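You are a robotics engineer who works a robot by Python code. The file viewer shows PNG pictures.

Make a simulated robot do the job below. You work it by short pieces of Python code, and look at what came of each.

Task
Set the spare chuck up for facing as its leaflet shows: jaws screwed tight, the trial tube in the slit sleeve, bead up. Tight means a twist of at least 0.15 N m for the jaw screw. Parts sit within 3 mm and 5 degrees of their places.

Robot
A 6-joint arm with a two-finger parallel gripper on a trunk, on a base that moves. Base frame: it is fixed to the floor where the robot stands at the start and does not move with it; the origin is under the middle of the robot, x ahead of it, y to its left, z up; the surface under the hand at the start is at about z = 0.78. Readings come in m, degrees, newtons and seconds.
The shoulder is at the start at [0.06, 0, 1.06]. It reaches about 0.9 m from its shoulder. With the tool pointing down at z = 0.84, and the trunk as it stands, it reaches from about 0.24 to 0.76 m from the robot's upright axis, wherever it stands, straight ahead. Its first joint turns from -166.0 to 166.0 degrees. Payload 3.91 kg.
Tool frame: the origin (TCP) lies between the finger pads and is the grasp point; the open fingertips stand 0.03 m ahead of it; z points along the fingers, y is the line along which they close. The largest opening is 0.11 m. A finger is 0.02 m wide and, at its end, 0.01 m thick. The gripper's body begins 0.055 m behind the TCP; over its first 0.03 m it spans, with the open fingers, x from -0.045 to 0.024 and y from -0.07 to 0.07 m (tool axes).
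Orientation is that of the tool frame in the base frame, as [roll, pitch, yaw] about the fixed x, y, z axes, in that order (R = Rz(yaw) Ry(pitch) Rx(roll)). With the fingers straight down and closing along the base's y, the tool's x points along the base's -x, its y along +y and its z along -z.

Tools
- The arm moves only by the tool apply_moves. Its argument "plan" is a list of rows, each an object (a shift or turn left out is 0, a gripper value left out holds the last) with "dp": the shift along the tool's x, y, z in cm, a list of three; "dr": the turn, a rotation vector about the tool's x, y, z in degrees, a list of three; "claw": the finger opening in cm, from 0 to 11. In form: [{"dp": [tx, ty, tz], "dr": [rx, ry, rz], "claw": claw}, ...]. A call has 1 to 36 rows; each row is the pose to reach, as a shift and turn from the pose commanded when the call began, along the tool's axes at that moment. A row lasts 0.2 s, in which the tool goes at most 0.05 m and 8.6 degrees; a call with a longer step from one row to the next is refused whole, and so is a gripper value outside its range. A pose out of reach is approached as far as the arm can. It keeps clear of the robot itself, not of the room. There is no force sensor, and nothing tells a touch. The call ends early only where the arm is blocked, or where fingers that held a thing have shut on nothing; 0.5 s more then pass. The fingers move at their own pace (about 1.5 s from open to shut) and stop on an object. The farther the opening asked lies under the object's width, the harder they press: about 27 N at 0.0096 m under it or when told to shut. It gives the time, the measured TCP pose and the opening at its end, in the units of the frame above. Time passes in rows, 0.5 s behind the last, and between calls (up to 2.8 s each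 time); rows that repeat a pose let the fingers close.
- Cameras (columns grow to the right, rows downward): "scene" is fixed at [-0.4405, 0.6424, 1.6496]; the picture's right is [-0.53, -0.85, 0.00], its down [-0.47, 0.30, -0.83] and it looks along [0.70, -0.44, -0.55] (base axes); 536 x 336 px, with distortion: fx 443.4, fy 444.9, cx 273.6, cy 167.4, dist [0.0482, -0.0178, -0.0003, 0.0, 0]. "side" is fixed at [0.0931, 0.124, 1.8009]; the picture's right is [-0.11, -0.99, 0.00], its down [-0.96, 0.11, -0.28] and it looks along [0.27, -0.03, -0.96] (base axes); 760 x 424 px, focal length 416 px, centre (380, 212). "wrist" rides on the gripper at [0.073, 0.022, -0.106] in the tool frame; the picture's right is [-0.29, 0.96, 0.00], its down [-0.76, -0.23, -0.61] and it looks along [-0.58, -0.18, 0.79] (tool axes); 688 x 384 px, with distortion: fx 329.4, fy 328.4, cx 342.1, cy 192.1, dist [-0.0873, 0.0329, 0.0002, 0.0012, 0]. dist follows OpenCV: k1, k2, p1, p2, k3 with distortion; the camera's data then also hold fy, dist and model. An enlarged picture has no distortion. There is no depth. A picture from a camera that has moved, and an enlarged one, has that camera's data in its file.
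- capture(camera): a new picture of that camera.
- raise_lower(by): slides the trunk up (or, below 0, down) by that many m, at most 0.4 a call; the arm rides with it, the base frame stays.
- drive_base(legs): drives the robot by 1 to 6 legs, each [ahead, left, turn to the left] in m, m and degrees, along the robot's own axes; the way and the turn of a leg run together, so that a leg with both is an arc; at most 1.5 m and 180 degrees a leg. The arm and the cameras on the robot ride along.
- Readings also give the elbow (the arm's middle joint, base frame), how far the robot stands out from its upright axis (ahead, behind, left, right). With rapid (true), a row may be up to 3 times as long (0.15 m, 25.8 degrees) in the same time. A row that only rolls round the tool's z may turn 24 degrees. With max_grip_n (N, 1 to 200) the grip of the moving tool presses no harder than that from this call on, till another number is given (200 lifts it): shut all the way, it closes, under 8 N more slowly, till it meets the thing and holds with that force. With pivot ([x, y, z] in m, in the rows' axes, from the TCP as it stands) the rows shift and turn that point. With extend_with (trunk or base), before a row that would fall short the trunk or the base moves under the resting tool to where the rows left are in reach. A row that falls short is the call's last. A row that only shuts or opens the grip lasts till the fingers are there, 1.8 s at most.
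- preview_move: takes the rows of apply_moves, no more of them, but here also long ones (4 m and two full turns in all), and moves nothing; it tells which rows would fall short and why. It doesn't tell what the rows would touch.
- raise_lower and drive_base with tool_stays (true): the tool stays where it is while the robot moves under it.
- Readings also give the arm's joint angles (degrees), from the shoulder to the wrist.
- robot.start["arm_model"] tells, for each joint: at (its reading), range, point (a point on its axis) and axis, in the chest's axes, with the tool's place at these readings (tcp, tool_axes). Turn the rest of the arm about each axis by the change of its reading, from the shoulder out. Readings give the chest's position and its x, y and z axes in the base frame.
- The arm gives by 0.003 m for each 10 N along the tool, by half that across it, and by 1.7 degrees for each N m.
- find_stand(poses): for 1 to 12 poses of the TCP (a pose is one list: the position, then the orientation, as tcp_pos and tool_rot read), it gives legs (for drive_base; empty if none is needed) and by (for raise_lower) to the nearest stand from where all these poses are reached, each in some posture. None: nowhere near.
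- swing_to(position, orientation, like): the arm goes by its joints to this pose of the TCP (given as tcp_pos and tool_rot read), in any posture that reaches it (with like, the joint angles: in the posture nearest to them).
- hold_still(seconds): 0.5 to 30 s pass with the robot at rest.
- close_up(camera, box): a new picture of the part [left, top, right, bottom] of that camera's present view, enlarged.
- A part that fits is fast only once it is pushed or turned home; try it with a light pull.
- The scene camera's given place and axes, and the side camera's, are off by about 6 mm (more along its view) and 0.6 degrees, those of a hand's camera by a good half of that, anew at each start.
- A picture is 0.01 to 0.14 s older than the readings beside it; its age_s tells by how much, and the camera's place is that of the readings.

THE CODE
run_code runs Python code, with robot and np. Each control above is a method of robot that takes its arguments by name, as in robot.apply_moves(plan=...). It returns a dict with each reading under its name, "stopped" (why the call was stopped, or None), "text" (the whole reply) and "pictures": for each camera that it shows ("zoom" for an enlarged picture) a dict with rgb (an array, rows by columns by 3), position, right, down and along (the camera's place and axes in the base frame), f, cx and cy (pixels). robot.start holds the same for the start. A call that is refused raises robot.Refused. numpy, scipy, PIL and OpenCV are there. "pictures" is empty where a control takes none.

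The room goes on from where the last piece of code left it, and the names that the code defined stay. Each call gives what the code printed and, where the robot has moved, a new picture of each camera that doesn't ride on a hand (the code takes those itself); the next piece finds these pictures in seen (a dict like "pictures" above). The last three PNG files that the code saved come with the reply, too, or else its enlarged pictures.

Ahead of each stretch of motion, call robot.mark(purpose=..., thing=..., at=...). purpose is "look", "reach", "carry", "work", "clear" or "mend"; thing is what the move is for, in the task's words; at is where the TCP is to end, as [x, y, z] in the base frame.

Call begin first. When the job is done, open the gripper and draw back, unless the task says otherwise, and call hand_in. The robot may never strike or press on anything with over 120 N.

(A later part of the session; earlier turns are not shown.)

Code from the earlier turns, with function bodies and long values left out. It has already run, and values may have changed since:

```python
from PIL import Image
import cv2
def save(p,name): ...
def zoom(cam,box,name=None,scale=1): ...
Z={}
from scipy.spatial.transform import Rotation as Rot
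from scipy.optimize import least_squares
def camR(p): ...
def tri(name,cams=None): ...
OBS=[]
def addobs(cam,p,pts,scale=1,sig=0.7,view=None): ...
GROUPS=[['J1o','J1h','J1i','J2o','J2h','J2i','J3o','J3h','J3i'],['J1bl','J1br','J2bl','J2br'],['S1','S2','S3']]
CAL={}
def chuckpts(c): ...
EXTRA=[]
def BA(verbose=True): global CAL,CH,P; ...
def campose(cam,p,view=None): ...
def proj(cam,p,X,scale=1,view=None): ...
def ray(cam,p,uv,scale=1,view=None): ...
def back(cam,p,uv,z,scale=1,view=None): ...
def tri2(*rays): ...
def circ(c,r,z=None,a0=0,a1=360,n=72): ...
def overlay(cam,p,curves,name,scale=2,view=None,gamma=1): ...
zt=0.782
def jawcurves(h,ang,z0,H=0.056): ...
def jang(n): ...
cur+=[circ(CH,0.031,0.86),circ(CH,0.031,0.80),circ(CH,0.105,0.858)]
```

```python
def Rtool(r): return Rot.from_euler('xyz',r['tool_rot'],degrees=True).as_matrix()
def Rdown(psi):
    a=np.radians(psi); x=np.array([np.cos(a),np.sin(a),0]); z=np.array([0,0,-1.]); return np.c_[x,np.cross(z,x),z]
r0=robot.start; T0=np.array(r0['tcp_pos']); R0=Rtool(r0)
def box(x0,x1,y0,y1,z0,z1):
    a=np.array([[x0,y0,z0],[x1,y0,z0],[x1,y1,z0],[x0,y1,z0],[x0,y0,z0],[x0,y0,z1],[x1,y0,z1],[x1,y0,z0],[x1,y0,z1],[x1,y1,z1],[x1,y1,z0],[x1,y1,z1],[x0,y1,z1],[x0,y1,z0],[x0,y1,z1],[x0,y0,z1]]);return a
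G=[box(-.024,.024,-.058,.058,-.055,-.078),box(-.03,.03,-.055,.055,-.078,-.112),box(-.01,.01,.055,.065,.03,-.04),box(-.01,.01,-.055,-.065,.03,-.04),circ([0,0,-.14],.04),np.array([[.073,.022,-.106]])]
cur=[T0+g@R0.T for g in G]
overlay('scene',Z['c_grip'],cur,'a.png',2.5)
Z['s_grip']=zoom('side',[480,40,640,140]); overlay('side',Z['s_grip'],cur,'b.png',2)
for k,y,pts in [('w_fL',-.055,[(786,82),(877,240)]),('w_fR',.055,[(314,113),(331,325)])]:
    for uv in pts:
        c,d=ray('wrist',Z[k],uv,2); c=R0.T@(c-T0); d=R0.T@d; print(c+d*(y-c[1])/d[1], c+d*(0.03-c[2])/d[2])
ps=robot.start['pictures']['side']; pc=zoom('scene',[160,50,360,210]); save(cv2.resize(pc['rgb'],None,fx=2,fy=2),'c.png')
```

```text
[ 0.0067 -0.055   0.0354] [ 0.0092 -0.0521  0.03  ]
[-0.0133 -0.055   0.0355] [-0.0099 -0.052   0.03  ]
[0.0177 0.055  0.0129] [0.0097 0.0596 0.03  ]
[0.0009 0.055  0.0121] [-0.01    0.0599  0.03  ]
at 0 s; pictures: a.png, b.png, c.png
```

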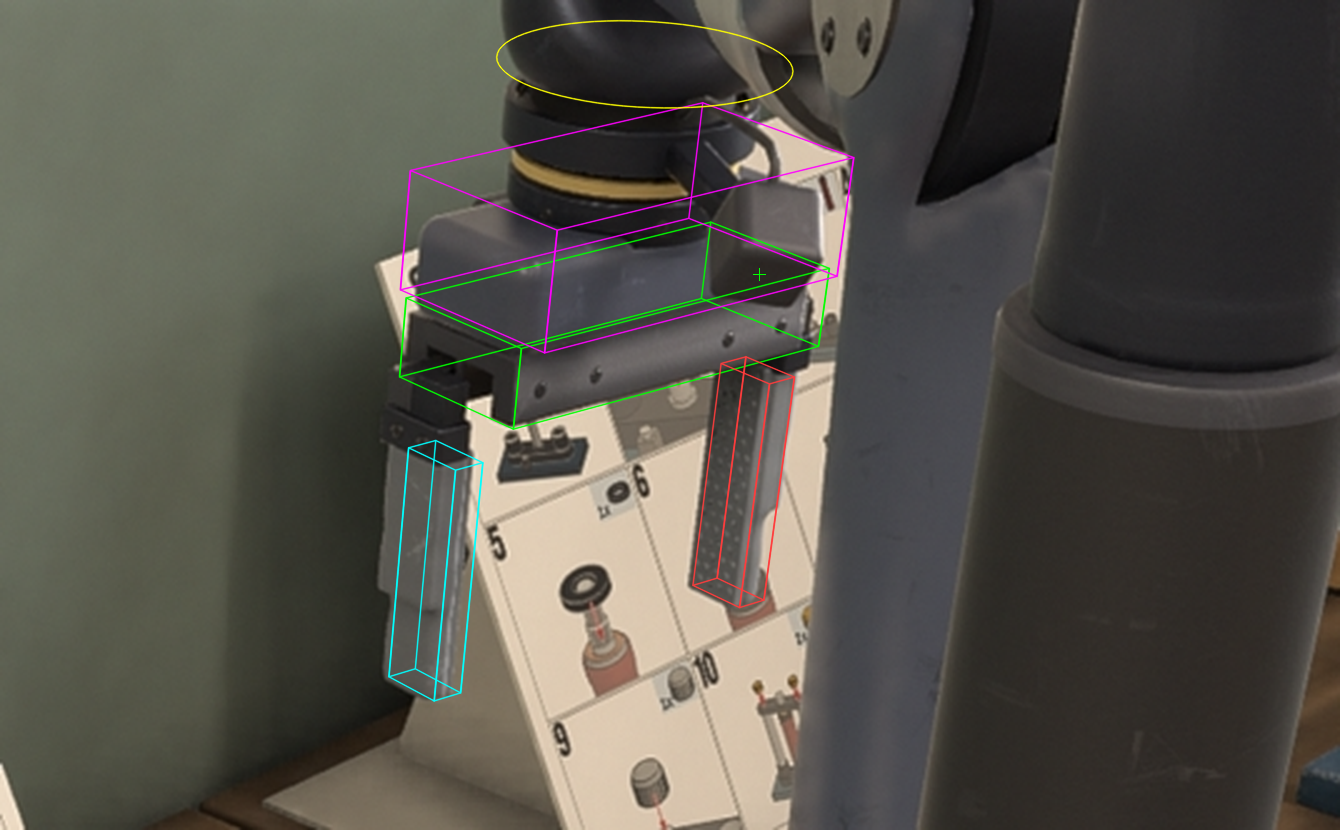

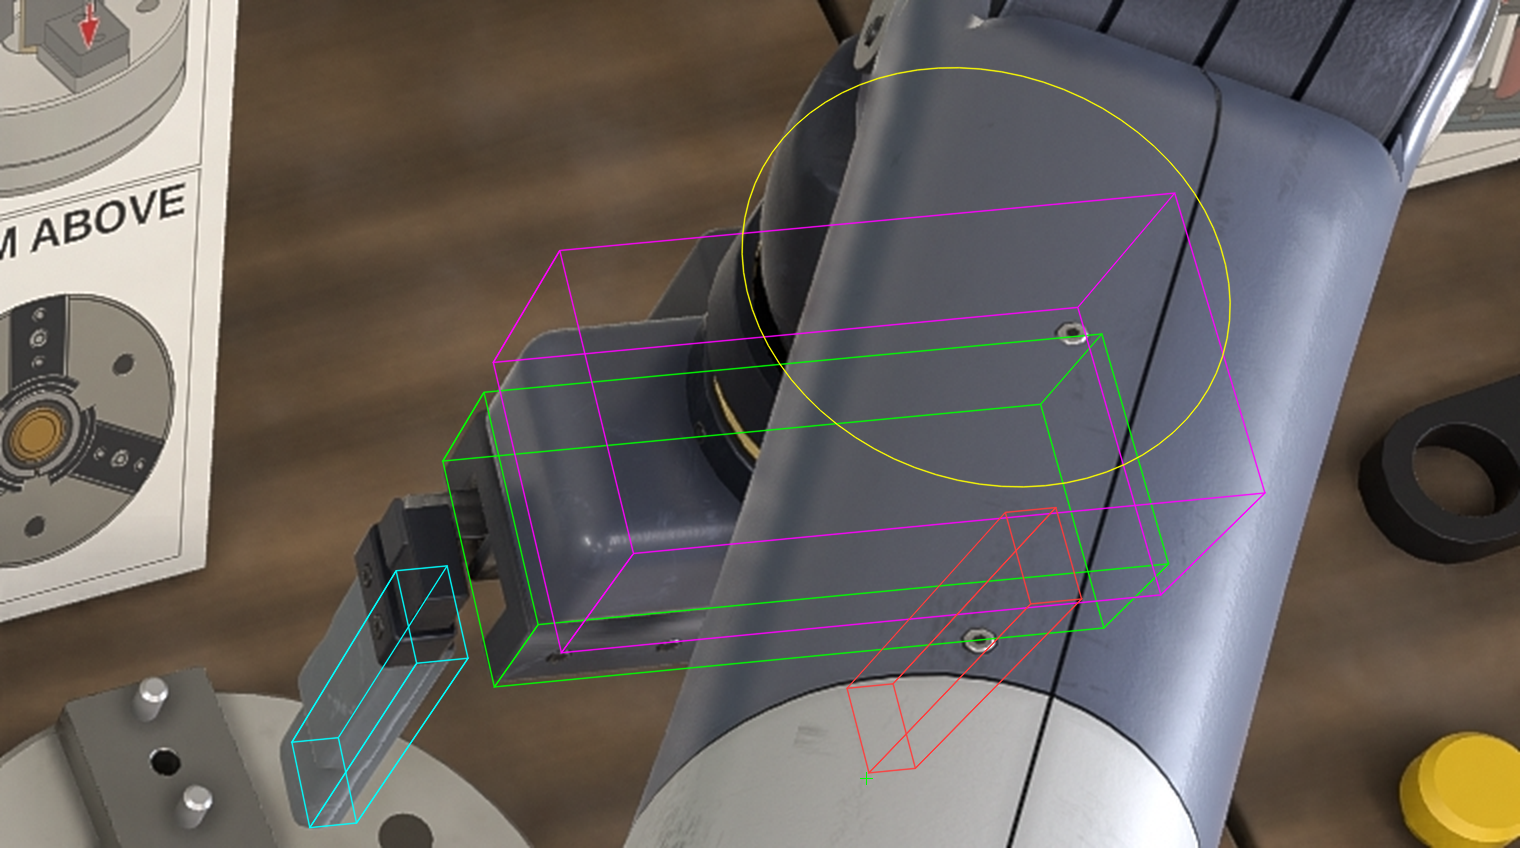

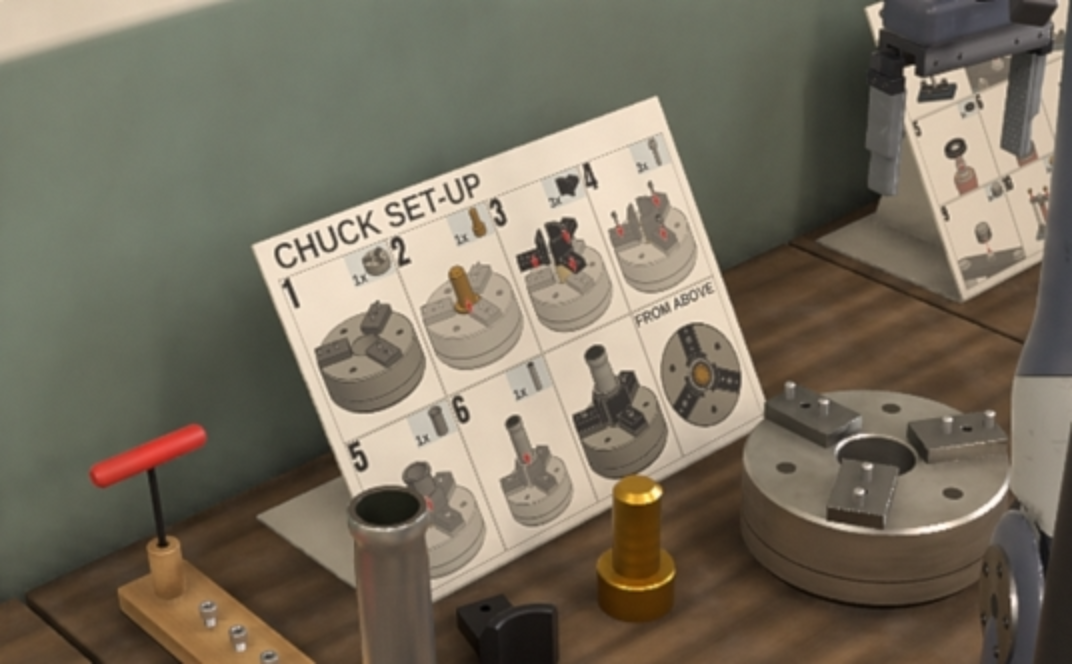

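```python
CMD=dict(p=T0.copy(),psi=180.0,R=Rdown(180),claw=11.0)
LOG=[]
def make_rows(poses):
    rows=[]
    for p,R,cl in poses:
        row={'dp':(CMD['R'].T@(np.array(p)-CMD['p'])*100).tolist(),'dr':np.degrees(Rot.from_matrix(CMD['R'].T@R).as_rotvec()).tolist()}
        if cl is not None: row['claw']=float(cl)
        rows.append(row)
    return rows
def report(r):
    R=Rtool(r); e=np.degrees(Rot.from_matrix(R@CMD['R'].T).as_rotvec())
    print('t',r['clock'],'cmd',CMD['p'],round(CMD['psi'],2),'| read-cmd mm',((np.array(r['tcp_pos'])-CMD['p'])*1000).round(1),'deg',e.round(2),'gap',r['finger_gap'],'J',r['joint angles'],'chest z',r['chest position'][2],'stopped',r['stopped'])
def run(seq,**kw):
    # seq: list of (pos, psi, claw or None)
    global LAST
    poses=[(p,Rdown(psi),cl) for p,psi,cl in seq]
    rows=make_rows(poses)
    for row,(p,psi,cl) in zip(rows,seq): row['dr']=[0.0,0.0,float(-(psi-CMD['psi']))]
    r=robot.apply_moves(plan=rows,**kw); LAST=r
    CMD.update(p=np.array(seq[-1][0],float),psi=seq[-1][1],R=Rdown(seq[-1][1]))
    for s in seq:
        if s[2] is not None: CMD['claw']=s[2]
    LOG.append(dict(cmd=CMD['p'].copy(),psi=CMD['psi'],r={k:v for k,v in r.items() if k!='pictures'}))
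    report(r)
    if r['stopped']: print(r['text'])
    return r
def plan(wps,rad=0.03,acc=2.0):
    # wps: (pos, psi, speed per row) ; rounded corners, eased ends
    Q=[np.r_[CMD['p'],CMD['psi']]]+[np.r_[w[0],w[1]] for w in wps]; V=[w[2] for w in wps]
    pts=[Q[0]];vs=[]
    def line(a,b,v):
        for t in np.linspace(0,1,41)[1:]: pts.append(a+(b-a)*t);vs.append(v)
    for i in range(1,len(Q)):
        if i==len(Q)-1: line(pts[-1],Q[i],V[i-1]);break
        l1=np.linalg.norm((Q[i]-Q[i-1])[:3]);l2=np.linalg.norm((Q[i+1]-Q[i])[:3])
        a=Q[i]+(Q[i-1]-Q[i])*min(0.5,rad/max(l1,1e-9));b=Q[i]+(Q[i+1]-Q[i])*min(0.5,rad/max(l2,1e-9))
        line(pts[-1],a,V[i-1])
        for t in np.linspace(0,1,31)[1:]: pts.append((1-t)**2*a+2*t*(1-t)*Q[i]+t*t*b);vs.append(V[i-1]*(1-t)+V[i]*t)
    pts=np.array(pts);d=np.diff(pts,axis=0)
    s=np.r_[0,np.cumsum(np.maximum(np.linalg.norm(d[:,:3],axis=1)/np.array(vs),np.abs(d[:,3])/8.2)+1e-12)]
    n=int(np.ceil(s[-1]+acc)); k=np.arange(n)+0.5
    w=np.minimum(1,np.minimum(k,n-k)/acc) if acc>0 else np.ones(n)
    u=np.cumsum(w)/w.sum()*s[-1]
    out=np.array([np.interp(u,s,pts[:,j]) for j in range(4)]).T; out[-1]=Q[-1]
    return [[o[:3],o[3],None] for o in out]
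def go(wps,claw=None,claw_at=0,tail=[],rad=0.03,acc=2.0,**kw):
    seq=plan(wps,rad,acc)
    if claw is not None: seq[min(claw_at,len(seq)-1)][2]=claw
    for c in tail: seq.append([seq[-1][0],seq[-1][1],c])
    assert len(seq)<=36,len(seq)
    return run(seq,**kw)
W={}
def wview(name,fn='a.png'):
    r=robot.capture(camera='wrist'); p=r['pictures']['wrist']
    W[name]=dict(p=p,tcp=np.array(LAST['tcp_pos']),R=Rtool(LAST),cmd=CMD['p'].copy(),psi=CMD['psi'],gap=LAST['finger_gap'])
    if fn: save(cv2.resize(p['rgb'],None,fx=2,fy=2,interpolation=cv2.INTER_CUBIC),fn)
    R=W[name]['R']; print('cam in tool',R.T@(p['position']-W[name]['tcp']),(R.T@camR(p)).T.ravel())
    return p
tgt=np.array([0.501,-0.0075,0.965])
robot.mark(purpose='reach',thing='brass stop',at=[0.501,-0.0075,0.892])
r=go([(tgt+[0,0,0.05],180,0.045),(tgt,180,0.025)],claw=6.0,rad=0.06)
print(r['text'],r['pictures'].keys())
wview('w1');
```

```text
t 3.2 cmd [ 0.501  -0.0075  0.965 ] 180.0 | read-cmd mm [-0.9  0.8  0.3] deg [0. 0. 0.] gap 0.0596 J [0.9, 33.5, 0.0, 89.6, 0.0, 57.0, -1.0] chest z 1.0597 stopped None
clock: 3.2
tcp_pos: [0.5001, -0.0067, 0.9653]
tool_rot: [180.0, 0.0, -180.0]
finger_gap: 0.0596
joint angles: [0.9, 33.5, 0.0, 89.6, 0.0, 57.0, -1.0]
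elbow: [0.2334, -0.0042, 1.3797]
joints allow a turn about the tool's z of: [170.0, -170.0]
trunk travel left (down, up): [-0.5, 0.09]
robot x, y, heading: [-0.0011, 0.0014, -0.4]
stands out: [0.547, 0.296, 0.296, 0.296]
chest position: [0.0012, 0.001, 1.0597]
chest axes: [[1.0, 0.0, -0.0007], [0.0, 1.0, -0.0004], [0.0007, 0.0004, 1.0]] dict_keys([])
cam in tool [ 0.0711  0.0222 -0.1064] [-0.2903  0.9569  0.0013 -0.7605 -0.2299 -0.6072 -0.5808 -0.1772  0.7945]
at 3 s; pictures: scene, side, a.png
```

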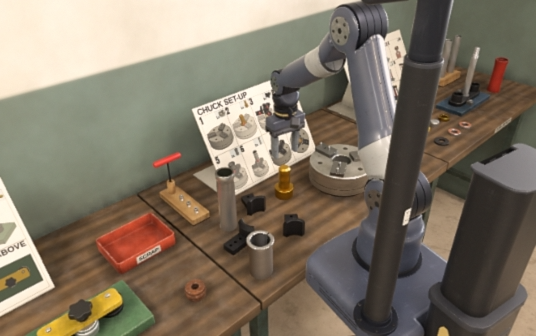

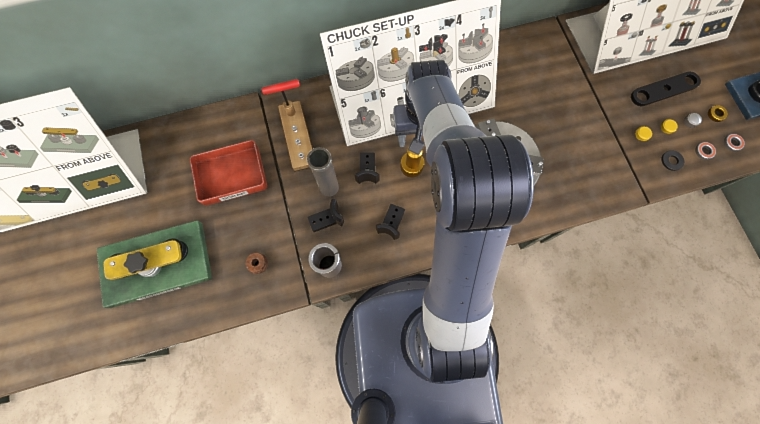

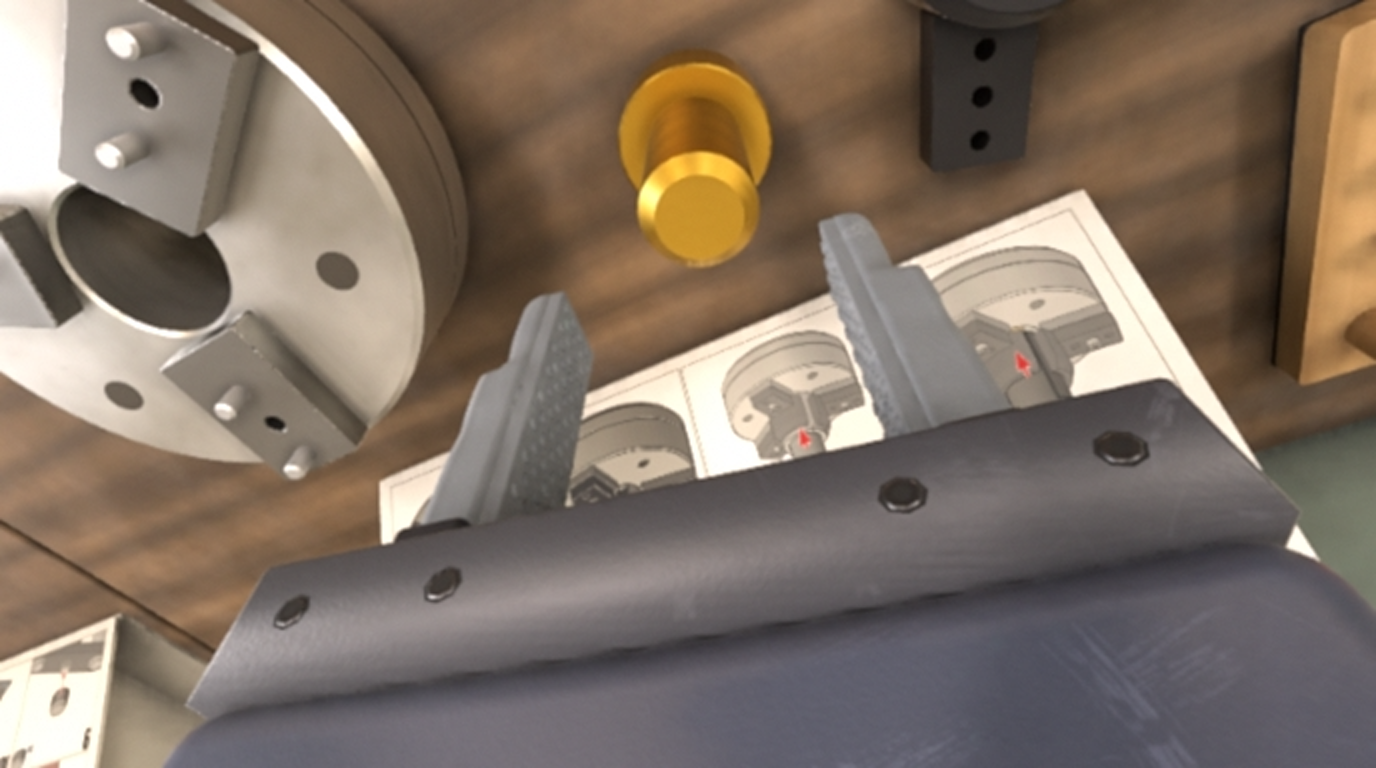

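```python
r=robot.capture(camera='wrist'); print({k:v for k,v in r.items() if k!='pictures'}); print({k:v for k,v in r['pictures']['wrist'].items() if k!='rgb'}); print(W['w1']['p']['position'])
Z['w1a']=zoom('wrist',[0,0,260,250],'a.png',2)
Z['w1b']=zoom('wrist',[255,5,565,185],'b.png',2)
Z['w1c']=zoom('scene',[240,100,340,170],'c.png',2.5)
print(Z['w1a']['position'],Z['w1b']['position'])
```

```text
{'stopped': None, 'text': 'taken', 'taken': ''}
{'position': array([0.429 , 0.0155, 1.0717]), 'right': array([ 0.2903,  0.9569, -0.0013]), 'down': array([ 0.7605, -0.2298,  0.6072]), 'along': array([ 0.5808, -0.1772, -0.7945]), 'f': 329.4, 'cx': 342.1, 'cy': 192.1, 'fy': 328.4, 'dist': array([-0.0873,  0.0329,  0.0002,  0.0012,  0.    ]), 'model': 'radial', 'age_s': 0.07}
[0.429  0.0155 1.0717]
[0.429  0.0155 1.0717] [0.429  0.0155 1.0717]
at 3 s; pictures: a.png, b.png, c.png
```

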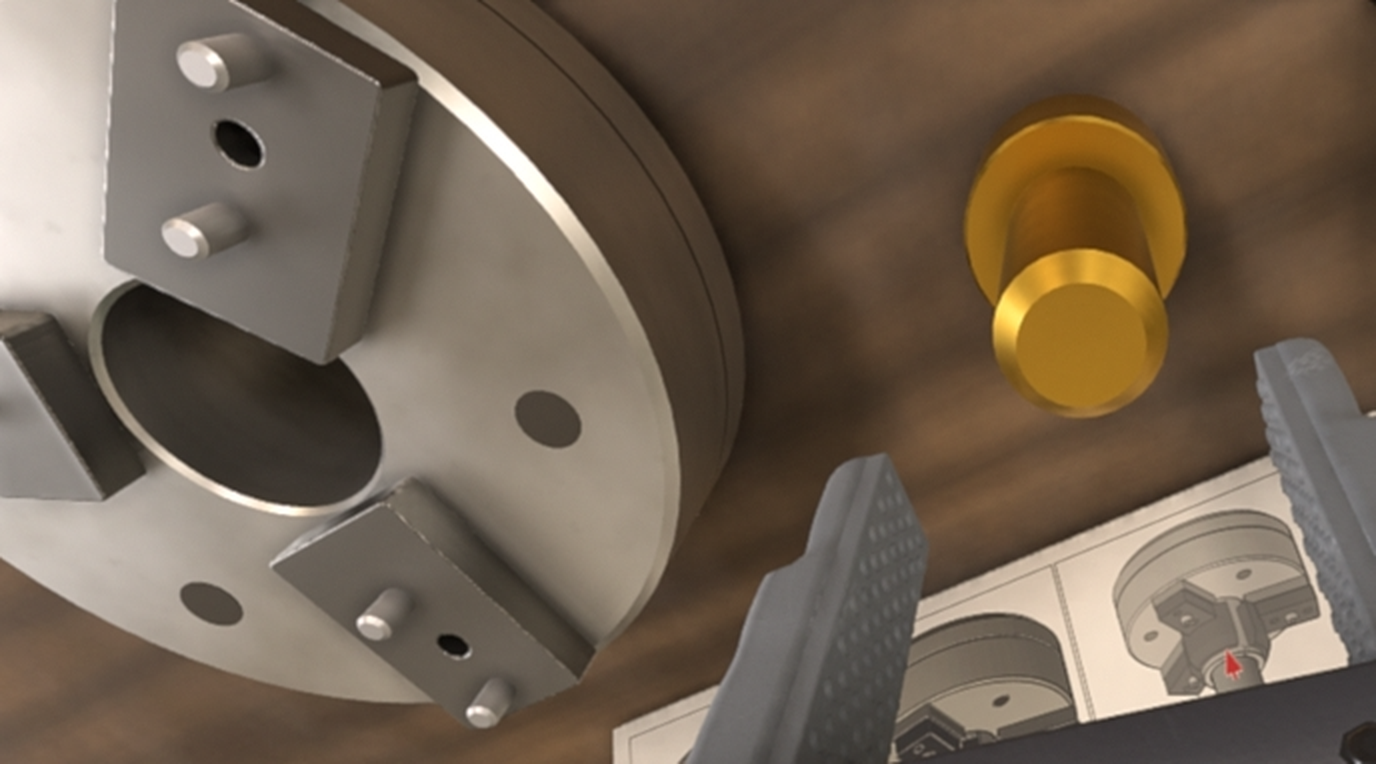

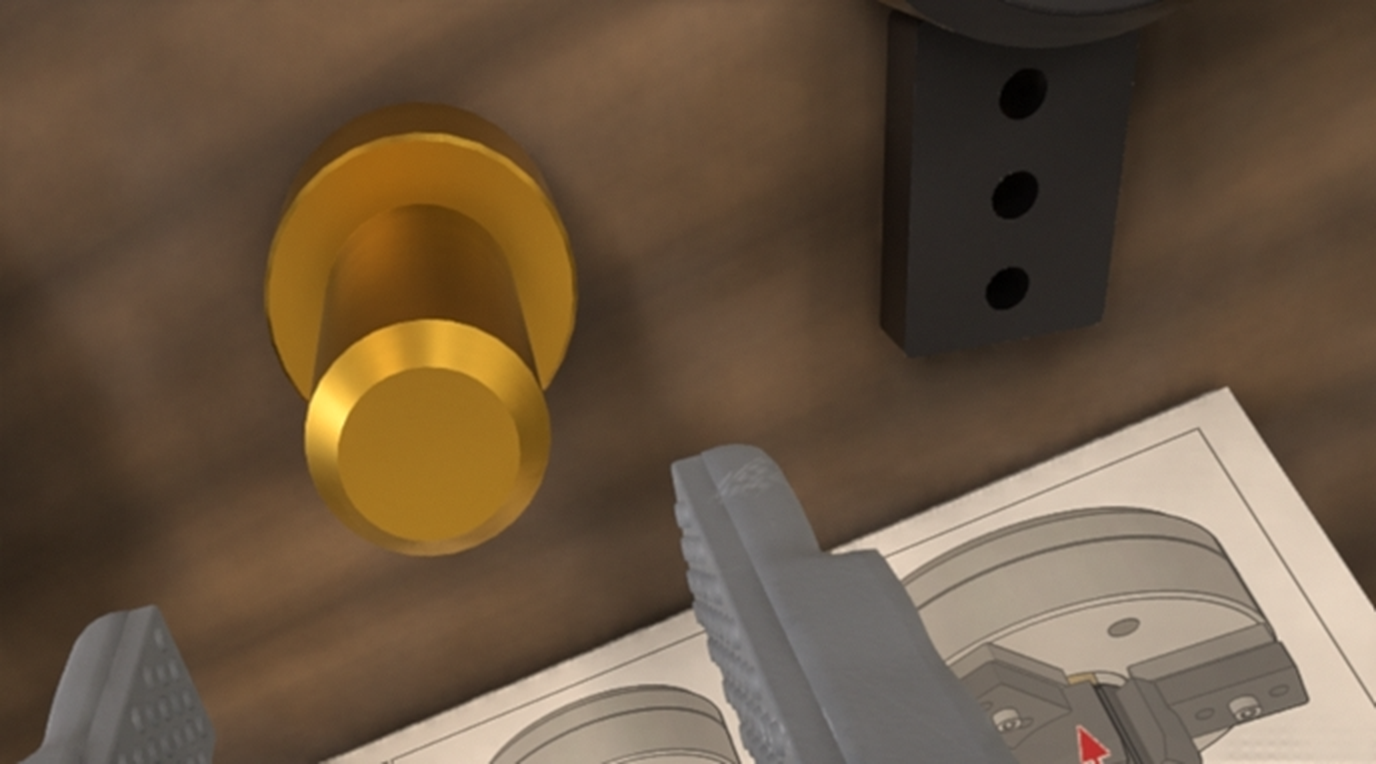

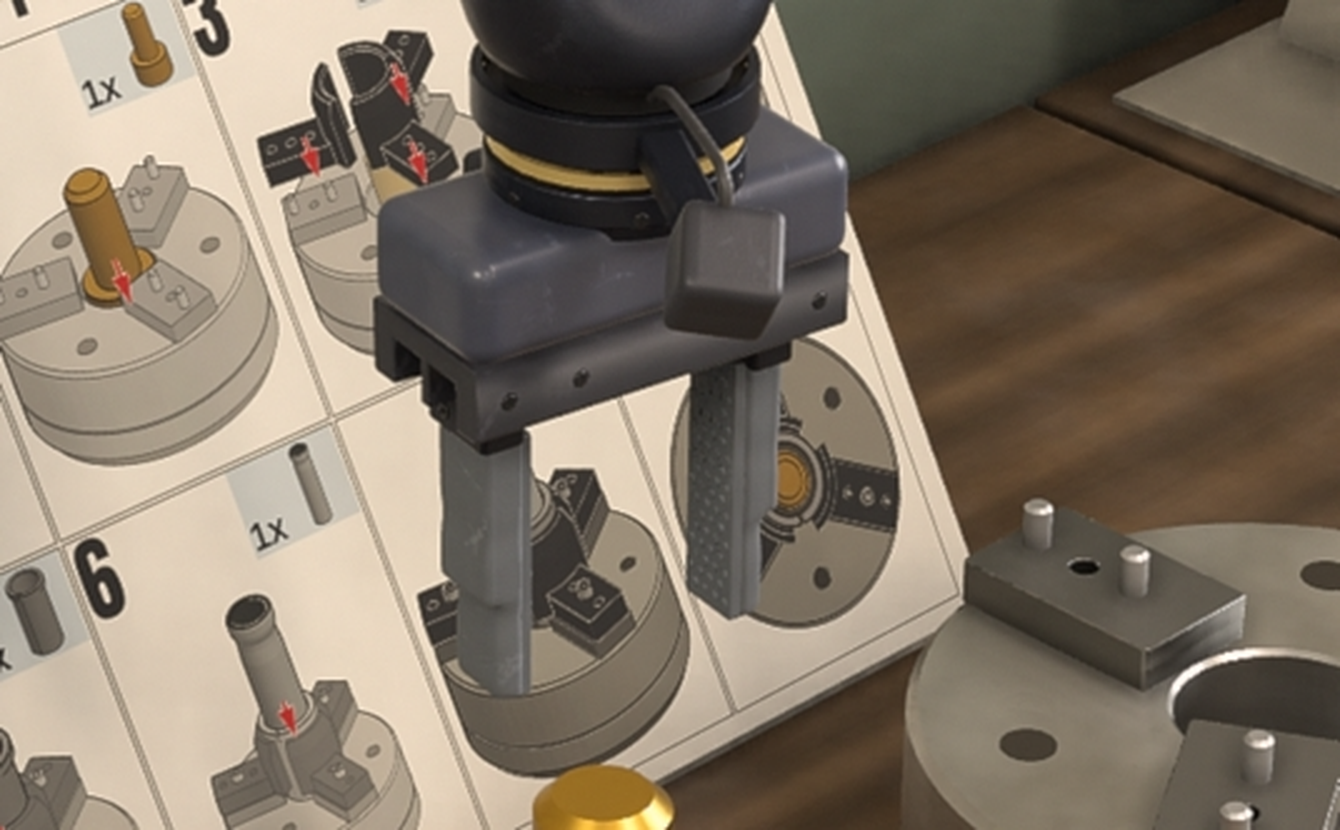

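```python
W['w0']=dict(p=Z['w_chuck'],tcp=T0,R=R0,cmd=T0.copy(),psi=180,gap=0.1099)
CN=np.array([0.073,0.022,-0.106])
U,S,Vt=np.linalg.svd(Rdown(180).T@(camR(W['w0']['p'])+camR(W['w1']['p'])));RN=U@Vt
def normuv(p,uv,scale):
    u=(np.array(uv,float)+0.5)/scale
    if 'dist' in p:
        K=np.array([[p['f'],0,p['cx']],[0,p['fy'],p['cy']],[0,0,1]])
        return cv2.undistortPointsIter(u.reshape(1,1,2),K,np.array(p['dist'],float),None,None,(3,50,1e-9)).ravel() if hasattr(cv2,'undistortPointsIter') else cv2.undistortPoints(u.reshape(1,1,2),K,np.array(p['dist'],float)).ravel()
    return (u-[p['cx'],p['cy']])/p['f']
def addobs(cam,p,pts,scale=1,sig=0.7,view=None):
    for n,uv in pts.items():
        OBS.append(dict(cam=cam,pos=np.array(p['position']),R=camR(p),uv=normuv(p,uv,scale),name=n,sig=sig/p['f'],view=view or cam))
addobs('wrist',Z['w1a'],dict(Bo=(198,68),Bh=(238,143),Bi=(181,238),AB=(548,419),AC=(212,603),Ai=(371,626),Ah=(454,645),Ao=(481,715)),2,view='w1')
addobs('wrist',Z['w1b'],dict(stop=(429,456),J1i=(1024,93),J1h=(1015,195),J1o=(1007,288),LL=(1226,387),LF=(1199,429)),2,view='w1')
addobs('wrist',Z['w1b'],{'F-+':(155,605),'F++':(671,465)},2,sig=1.5,view='w1')
addobs('wrist',Z['w1a'],{'F--':(929,545)},2,sig=1.5,view='w1')
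addobs('wrist',Z['w_fL'],{'F-+':(786,80),'F--':(877,240)},2,sig=2,view='w0')
addobs('wrist',Z['w_fR'],{'F++':(314,111),'F+-':(331,325)},2,sig=2,view='w0')
addobs('wrist',W['w1']['p'],dict(T1=(291,611),T2=(442,584),T3=(902,495),T4=(1121,448)),2,sig=1,view='w1')
addobs('scene',Z['w1c'],dict(T4=(510,401),T3=(581,378),T1=(820,300)),2.5,view='w1')
addobs('scene',Z['c_grip'],dict(T4=(540,390),T3=(596,375),T2=(728,340),T1=(780,327)),2.5,view='w0')
SIGC=dict(cmd=0.0004,cmdr=0.07,tcp=0.0006,tcpr=0.08,cam=0.0007,camr=0.07)
SOL={}
def BA(verbose=True,show=None):
    global CAL,P,CH,SOL,SD
    views=sorted({o['view'] for o in OBS if o['view'] in W})
    c0=np.array([0.47,-0.21,0.18,0.0565,0.0745,0.0925,0.886,0.874,0.0745,0.86]); cn=set(chuckpts(c0))
    istool=lambda n: n[0]=='F' or n in('T1','T2','T3','T4') or n.startswith('t_')
    names=sorted({o['name'] for o in OBS if (not istool(o['name'])) or o['name'].startswith('t_')}-cn)
    par=dict(side=np.zeros(6),scene=np.zeros(6),wrist=np.zeros(6),off=np.zeros(6),nom=np.zeros(6),chuck=c0,fing=np.array([0.01,0.03,0.0]),scr=np.array([0.022,0.045,0.025,-0.065]))
    for v in views: par['v'+v]=np.zeros(6)
    for n in names:
        if n in P: par['p'+n]=P[n].copy()
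        elif n.startswith('t_'): par['p'+n]=np.array([0,0,0.03])
        elif len({o['view'] for o in OBS if o['name']==n})>1: par['p'+n]=tri(n)
        else:
            o=[o for o in OBS if o['name']==n][0];d=o['R']@np.r_[o['uv'],1];par['p'+n]=o['pos']+d*(0.85-o['pos'][2])/d[2]
    for k in par:
        if k in SOL: par[k]=SOL[k].copy()
    keys=list(par);idx=np.cumsum([0]+[len(par[k]) for k in keys]);x0=np.concatenate([par[k] for k in keys])
    un=lambda x:{k:x[idx[i]:idx[i+1]] for i,k in enumerate(keys)}
    POS=np.array([o['pos'] for o in OBS]);RR=np.array([o['R'] for o in OBS]);UV=np.array([o['uv'] for o in OBS]);SG=np.array([o['sig'] for o in OBS])
    vi=np.array([views.index(o['view']) if o['view'] in views else 0 for o in OBS]);isw=np.array([o['cam']=='wrist' for o in OBS]);ist=np.array([istool(o['name']) for o in OBS])
    ci=np.array([['side','scene','wrist'].index(o['cam']) for o in OBS])
    Vp=np.array([W[v]['cmd'] for v in views]);VR=np.array([W[v].get('Rc',Rdown(W[v]['psi'])) for v in views]);Vt_=np.array([W[v]['tcp'] for v in views])
    Vtr=np.array([Rot.from_matrix(W[v]['R']@VR[i].T).as_rotvec() for i,v in enumerate(views)])
    Vc=np.array([W[v]['p']['position'] for v in views]);VcR=np.array([camR(W[v]['p']) for v in views]);loose=np.array([W[v].get('loose',1.) for v in views])[:,None]
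    def res(x):
        q=un(x);pts=chuckpts(q['chuck']);pts.update({n:q['p'+n] for n in names})
        sx,a,b,sz=q['scr'];pts.update(T1=[sx,-a,sz],T2=[sx,-b,sz],T3=[sx,b,sz],T4=[sx,a,sz])
        fw,fz,fg=q['fing'];sg={'+':1,'-':-1}
        X=np.array([pts[o['name']] if o['name'][0]!='F' else [sg[o['name'][2]]*fw,sg[o['name'][1]]*(W[o['view']]['gap']/2+fg),fz] for o in OBS])
        dv=np.array([q['v'+v] for v in views]);Tp=Vp+dv[:,:3];TR=Rot.from_rotvec(dv[:,3:]).as_matrix()@VR
        X=np.where(ist[:,None],Tp[vi]+np.einsum('nij,nj->ni',TR[vi],X),X)
        pos=np.where(isw[:,None],(Tp+TR@CN)[vi],POS);rr=np.where(isw[:,None,None],(TR@RN)[vi],RR)
        D=np.array([q['side'],q['scene'],q['wrist']])
        c=np.einsum('nji,nj->ni',rr,X-pos)-D[ci,:3];c=np.einsum('nji,nj->ni',Rot.from_rotvec(D[:,3:]).as_matrix()[ci],c)
        r=[((c[:,:2]/c[:,2:]-UV)/SG[:,None]).ravel()]
        for k in ['side','scene']: r.append(q[k]/np.r_[0.004,0.004,0.007,[np.radians(0.45)]*3])
        r.append(q['wrist']/np.r_[0.003,0.003,0.004,[np.radians(0.35)]*3])
        r.append(q['off']/np.r_[[0.001]*3,[np.radians(0.1)]*3]);r.append(q['nom']/np.r_[[0.0003]*3,[np.radians(0.1)]*3])
        r.append(((dv-q['off'])/np.r_[[SIGC['cmd']]*3,[np.radians(SIGC['cmdr'])]*3]/loose).ravel())
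        r.append(((Tp-Vt_)/SIGC['tcp']).ravel());r.append(((dv[:,3:]-Vtr)/np.radians(SIGC['tcpr'])).ravel())
        r.append(((Tp+TR@(CN+q['nom'][:3])-Vc)/SIGC['cam']).ravel())
        r.append((Rot.from_matrix(TR@Rot.from_rotvec(q['nom'][3:]).as_matrix()@RN@VcR.transpose(0,2,1)).as_rotvec()/np.radians(SIGC['camr'])).ravel())
        r.append((q['fing']-[0.01,0.03,0])/[0.0005,0.0004,0.0005]);r.append((q['scr']-[0.022,0.045,0.025,-0.065])/0.01)
        for g in GROUPS:
            z=np.array([pts[n][2] for n in g if n in pts]); r.append((z-z.mean())/0.0001)
        r.append(np.concatenate([q['p'+n]-par['p'+n] for n in names])/0.2)
        for f in EXTRA: r.append(np.atleast_1d(f(q,pts)))
        return np.concatenate(r)
    s=least_squares(res,x0,x_scale=0.001,loss='soft_l1',f_scale=2.0,max_nfev=25)
    SOL=un(s.x);SD=un(np.sqrt(np.diag(np.linalg.inv(s.jac.T@s.jac))))
    CH=SOL['chuck'];P=chuckpts(CH);P.update({n:SOL['p'+n] for n in names});CAL={k:SOL[k] for k in['side','scene','wrist']}
    if verbose:
        for k in keys:
            if show is not None and not any(k.startswith(a) for a in show): continue
            if len(SOL[k])==6: print(k,(SOL[k][:3]*1000).round(2),np.degrees(SOL[k][3:]).round(2),'sd',(SD[k][:3]*1000).round(2))
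            else: print(k,SOL[k],'sd',(SD[k]*1000).round(1))
    r=res(s.x)[:2*len(OBS)].reshape(-1,2); print('rms',np.sqrt((r**2).mean()),[(o['view'],o['name'],e.round(1)) for o,e in zip(OBS,r) if np.abs(e).max()>2.0])
def toolpose(view):
    d=SOL.get('v'+view,SOL['off']); return W[view]['cmd']+d[:3],Rot.from_rotvec(d[3:]).as_matrix()@W[view].get('Rc',Rdown(W[view]['psi']))
def campose(cam,p,view=None):
    D=CAL[cam]
    if cam=='wrist':
        t,R=(np.zeros(3),np.eye(3)) if view=='tool' else toolpose(view); pos=t+R@CN;R=R@RN
    else: R=camR(p);pos=np.array(p['position'])
    return pos+R@D[:3], R@Rot.from_rotvec(D[3:]).as_matrix()
BA()
```

```text
side [ 3.13 -0.62 -0.42] [ 0.16 -0.11 -0.16] sd [2.11 2.24 1.75]
scene [-3.26  5.62 -0.35] [0.14 0.64 0.71] sd [2.41 2.17 2.26]
wrist [-4.07  0.94 -0.48] [ 0.53  0.31 -0.19] sd [0.26 0.41 1.08]
off [-0.14  0.37  0.07] [-0.   -0.02  0.01] sd [0.43 0.42 0.42]
nom [-0.11  0.04  0.05] [-0.    0.02  0.01] sd [0.28 0.27 0.28]
chuck [ 0.4696 -0.2132  0.1796  0.0569  0.0749  0.0927  0.8827  0.8704  0.0749  0.8568] sd [0.8 0.5 1.8 0.2 0.2 0.2 1.2 1.2 0.2 1.2]
fing [0.0097 0.03   0.0004] sd [0.2 0.4 0.3]
scr [ 0.023   0.0458  0.0251 -0.0628] sd [0.6 0.2 0.2 1. ]
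vw0 [-0.15  0.23 -0.12] [ 0.01 -0.06  0.  ] sd [0.39 0.38 0.39]
vw1 [-0.15  0.57  0.27] [-0.02  0.01  0.01] sd [0.43 0.39 0.38]
pJ1bl [0.4698 0.1358 0.7785] sd [0.9 0.7 1.4]
pJ1br [0.4653 0.0929 0.7785] sd [0.9 0.6 1.4]
pJ1h [0.5202 0.1092 0.7962] sd [0.8 0.6 1.3]
pJ1i [0.5023 0.1111 0.7962] sd [0.8 0.6 1.3]
pJ1o [0.5381 0.1074 0.7962] sd [0.9 0.6 1.3]
pJ2bl [0.3317 0.101  0.7785] sd [0.8 0.7 1.4]
pJ2br [0.3115 0.0627 0.7785] sd [0.8 0.7 1.4]
pJ2h [0.3686 0.0573 0.7962] sd [0.8 0.6 1.3]
pJ2i [0.3526 0.0655 0.7962] sd [0.8 0.6 1.3]
pJ2o [0.3845 0.0489 0.7962] sd [0.8 0.6 1.3]
pJ3h [0.3795 0.2401 0.7962] sd [0.9 0.8 1.3]
pJ3i [0.3842 0.223  0.7962] sd [0.9 0.8 1.3]
pJ3o [0.3747 0.2575 0.7962] sd [0.9 0.8 1.3]
pLF [0.5838 0.1494 0.7902] sd [1.  0.7 1.5]
pLL [0.5789 0.1579 0.784 ] sd [1.  0.7 1.5]
pS1 [0.5518 0.277  0.8166] sd [1.1 0.8 1.5]
pS2 [0.5912 0.2836 0.8166] sd [1.1 0.8 1.5]
pS3 [0.6305 0.29   0.8166] sd [1.1 0.9 1.5]
phand [0.6853 0.2992 0.9222] sd [1.4 0.9 1.6]
phold [0.6857 0.2991 0.8429] sd [1.4 0.9 1.7]
pslv [0.2647 0.2288 0.8876] sd [1.  0.8 1.5]
pstop [ 0.5025 -0.0064  0.8866] sd [0.7 0.5 1.2]
ptube [0.4688 0.2147 0.9675] sd [1.1 0.7 1.4]
rms 0.4106817897709511 []
at 3 s; pictures: none, as the robot has not moved
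```

```python
r=go([([0.5027,-0.0069,0.890],180,0.025)],tail=[0.0,0.0])
wview('w2','a.png')
overlay('side',Z['s_chuck'],[circ(CH,0.0305,0.855),circ(CH,0.0305,0.795),circ(CH,0.0305,0.785)],'b.png',2)
```

```text
t 5.8 cmd [ 0.5027 -0.0069  0.89  ] 180.0 | read-cmd mm [0.5 1.6 1.1] deg [-0.1  0.3  0. ] gap 0.0362 J [0.8, 41.9, 0.0, 91.9, -0.1, 46.4, -0.8] chest z 1.0597 stopped None
cam in tool [ 0.0739  0.0217 -0.1048] [-0.2906  0.9568 -0.0014 -0.7581 -0.2312 -0.6097 -0.5837 -0.1762  0.7926]
at 6 s; pictures: scene, side, a.png, b.png
```

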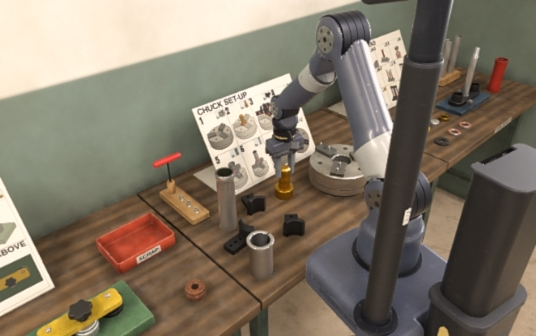

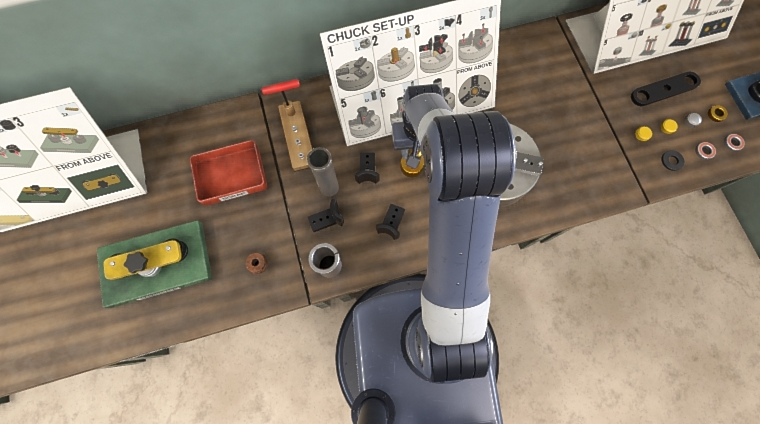

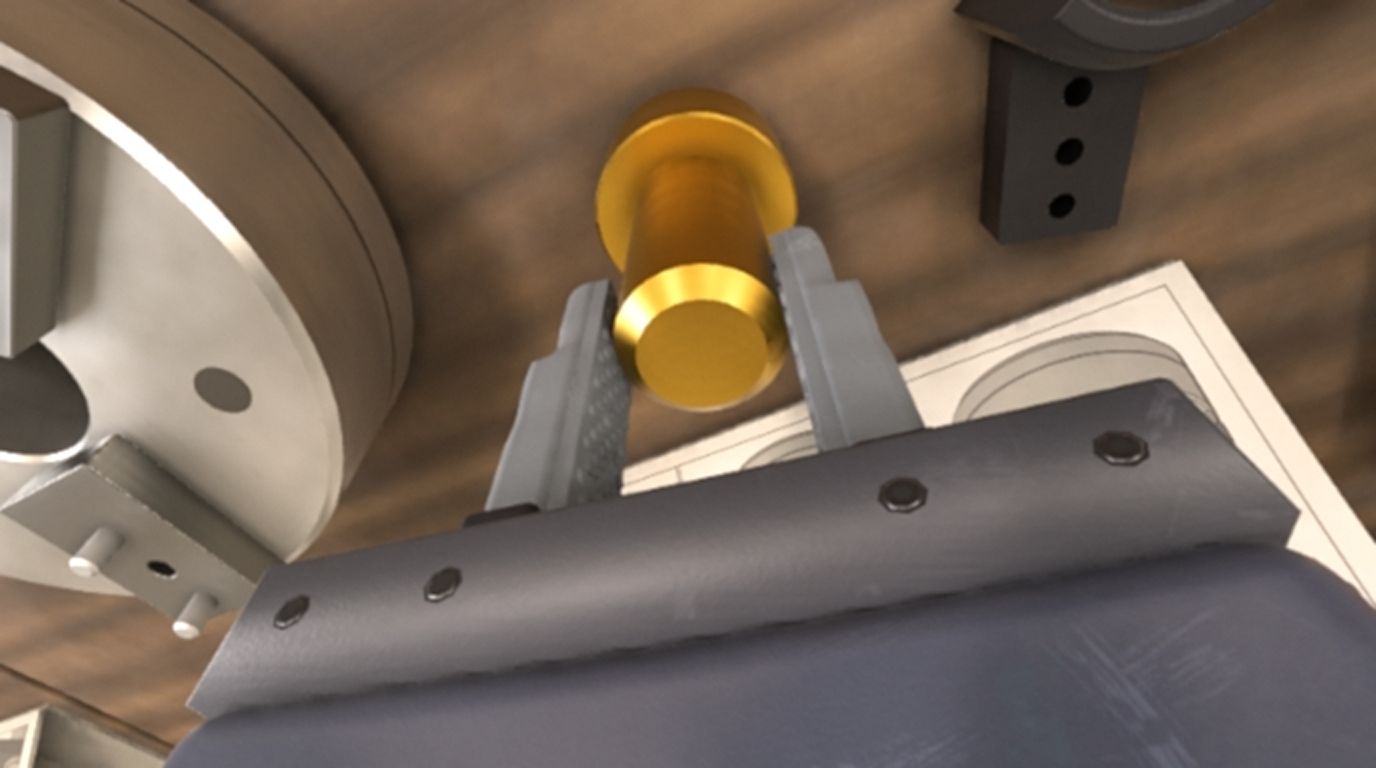

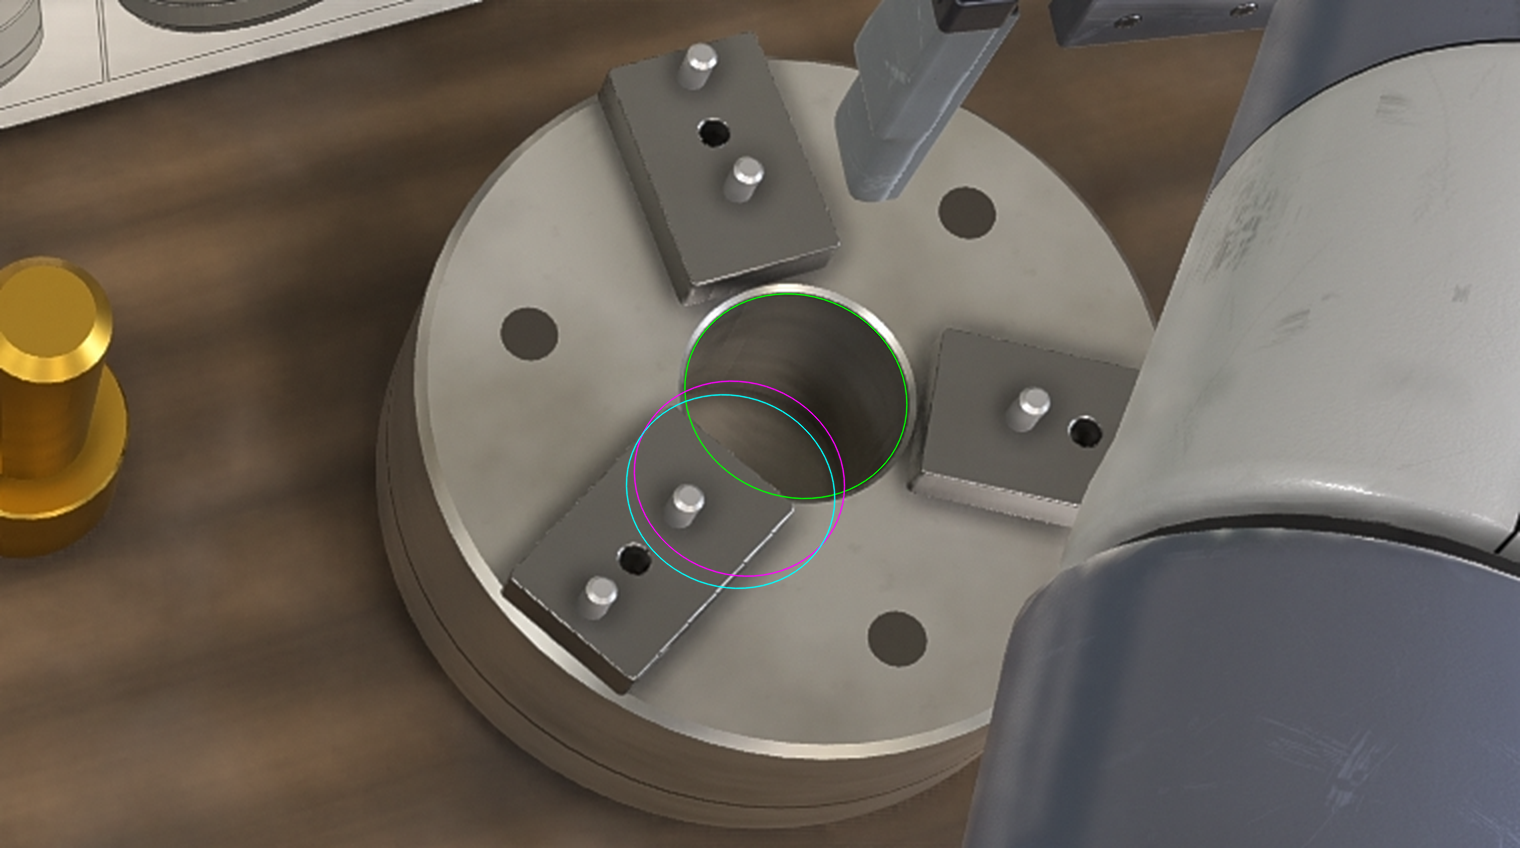

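```python
Z['w2a']=zoom('wrist',[0,140,290,340],'b.png',2)
Z['w2b']=zoom('wrist',[280,25,620,215],'c.png',2)
robot.mark(purpose='carry',thing='brass stop',at=[0.4697,-0.2138,0.8995])
p=CMD['p'].copy()
r=go([([p[0],p[1],1.02],180,0.035),([0.4697,-0.2138,1.02],180,0.04),([0.4697,-0.2138,0.985],180,0.015)],rad=0.04)
wview('w3','a.png');
```

```text
t 9.3 cmd [ 0.4697 -0.2138  0.985 ] 180.0 | read-cmd mm [-2.6  1.6  1.7] deg [0.1 0.  0. ] gap 0.0362 J [27.5, 33.9, 0.0, 84.6, 0.1, 61.5, -27.6] chest z 1.0593 stopped None
cam in tool [ 0.0726  0.0213 -0.1048] [-0.2888  0.9574  0.0017 -0.7611 -0.2285 -0.607  -0.5807 -0.1766  0.7947]
at 9 s; pictures: scene, side, b.png, c.png, a.png
```

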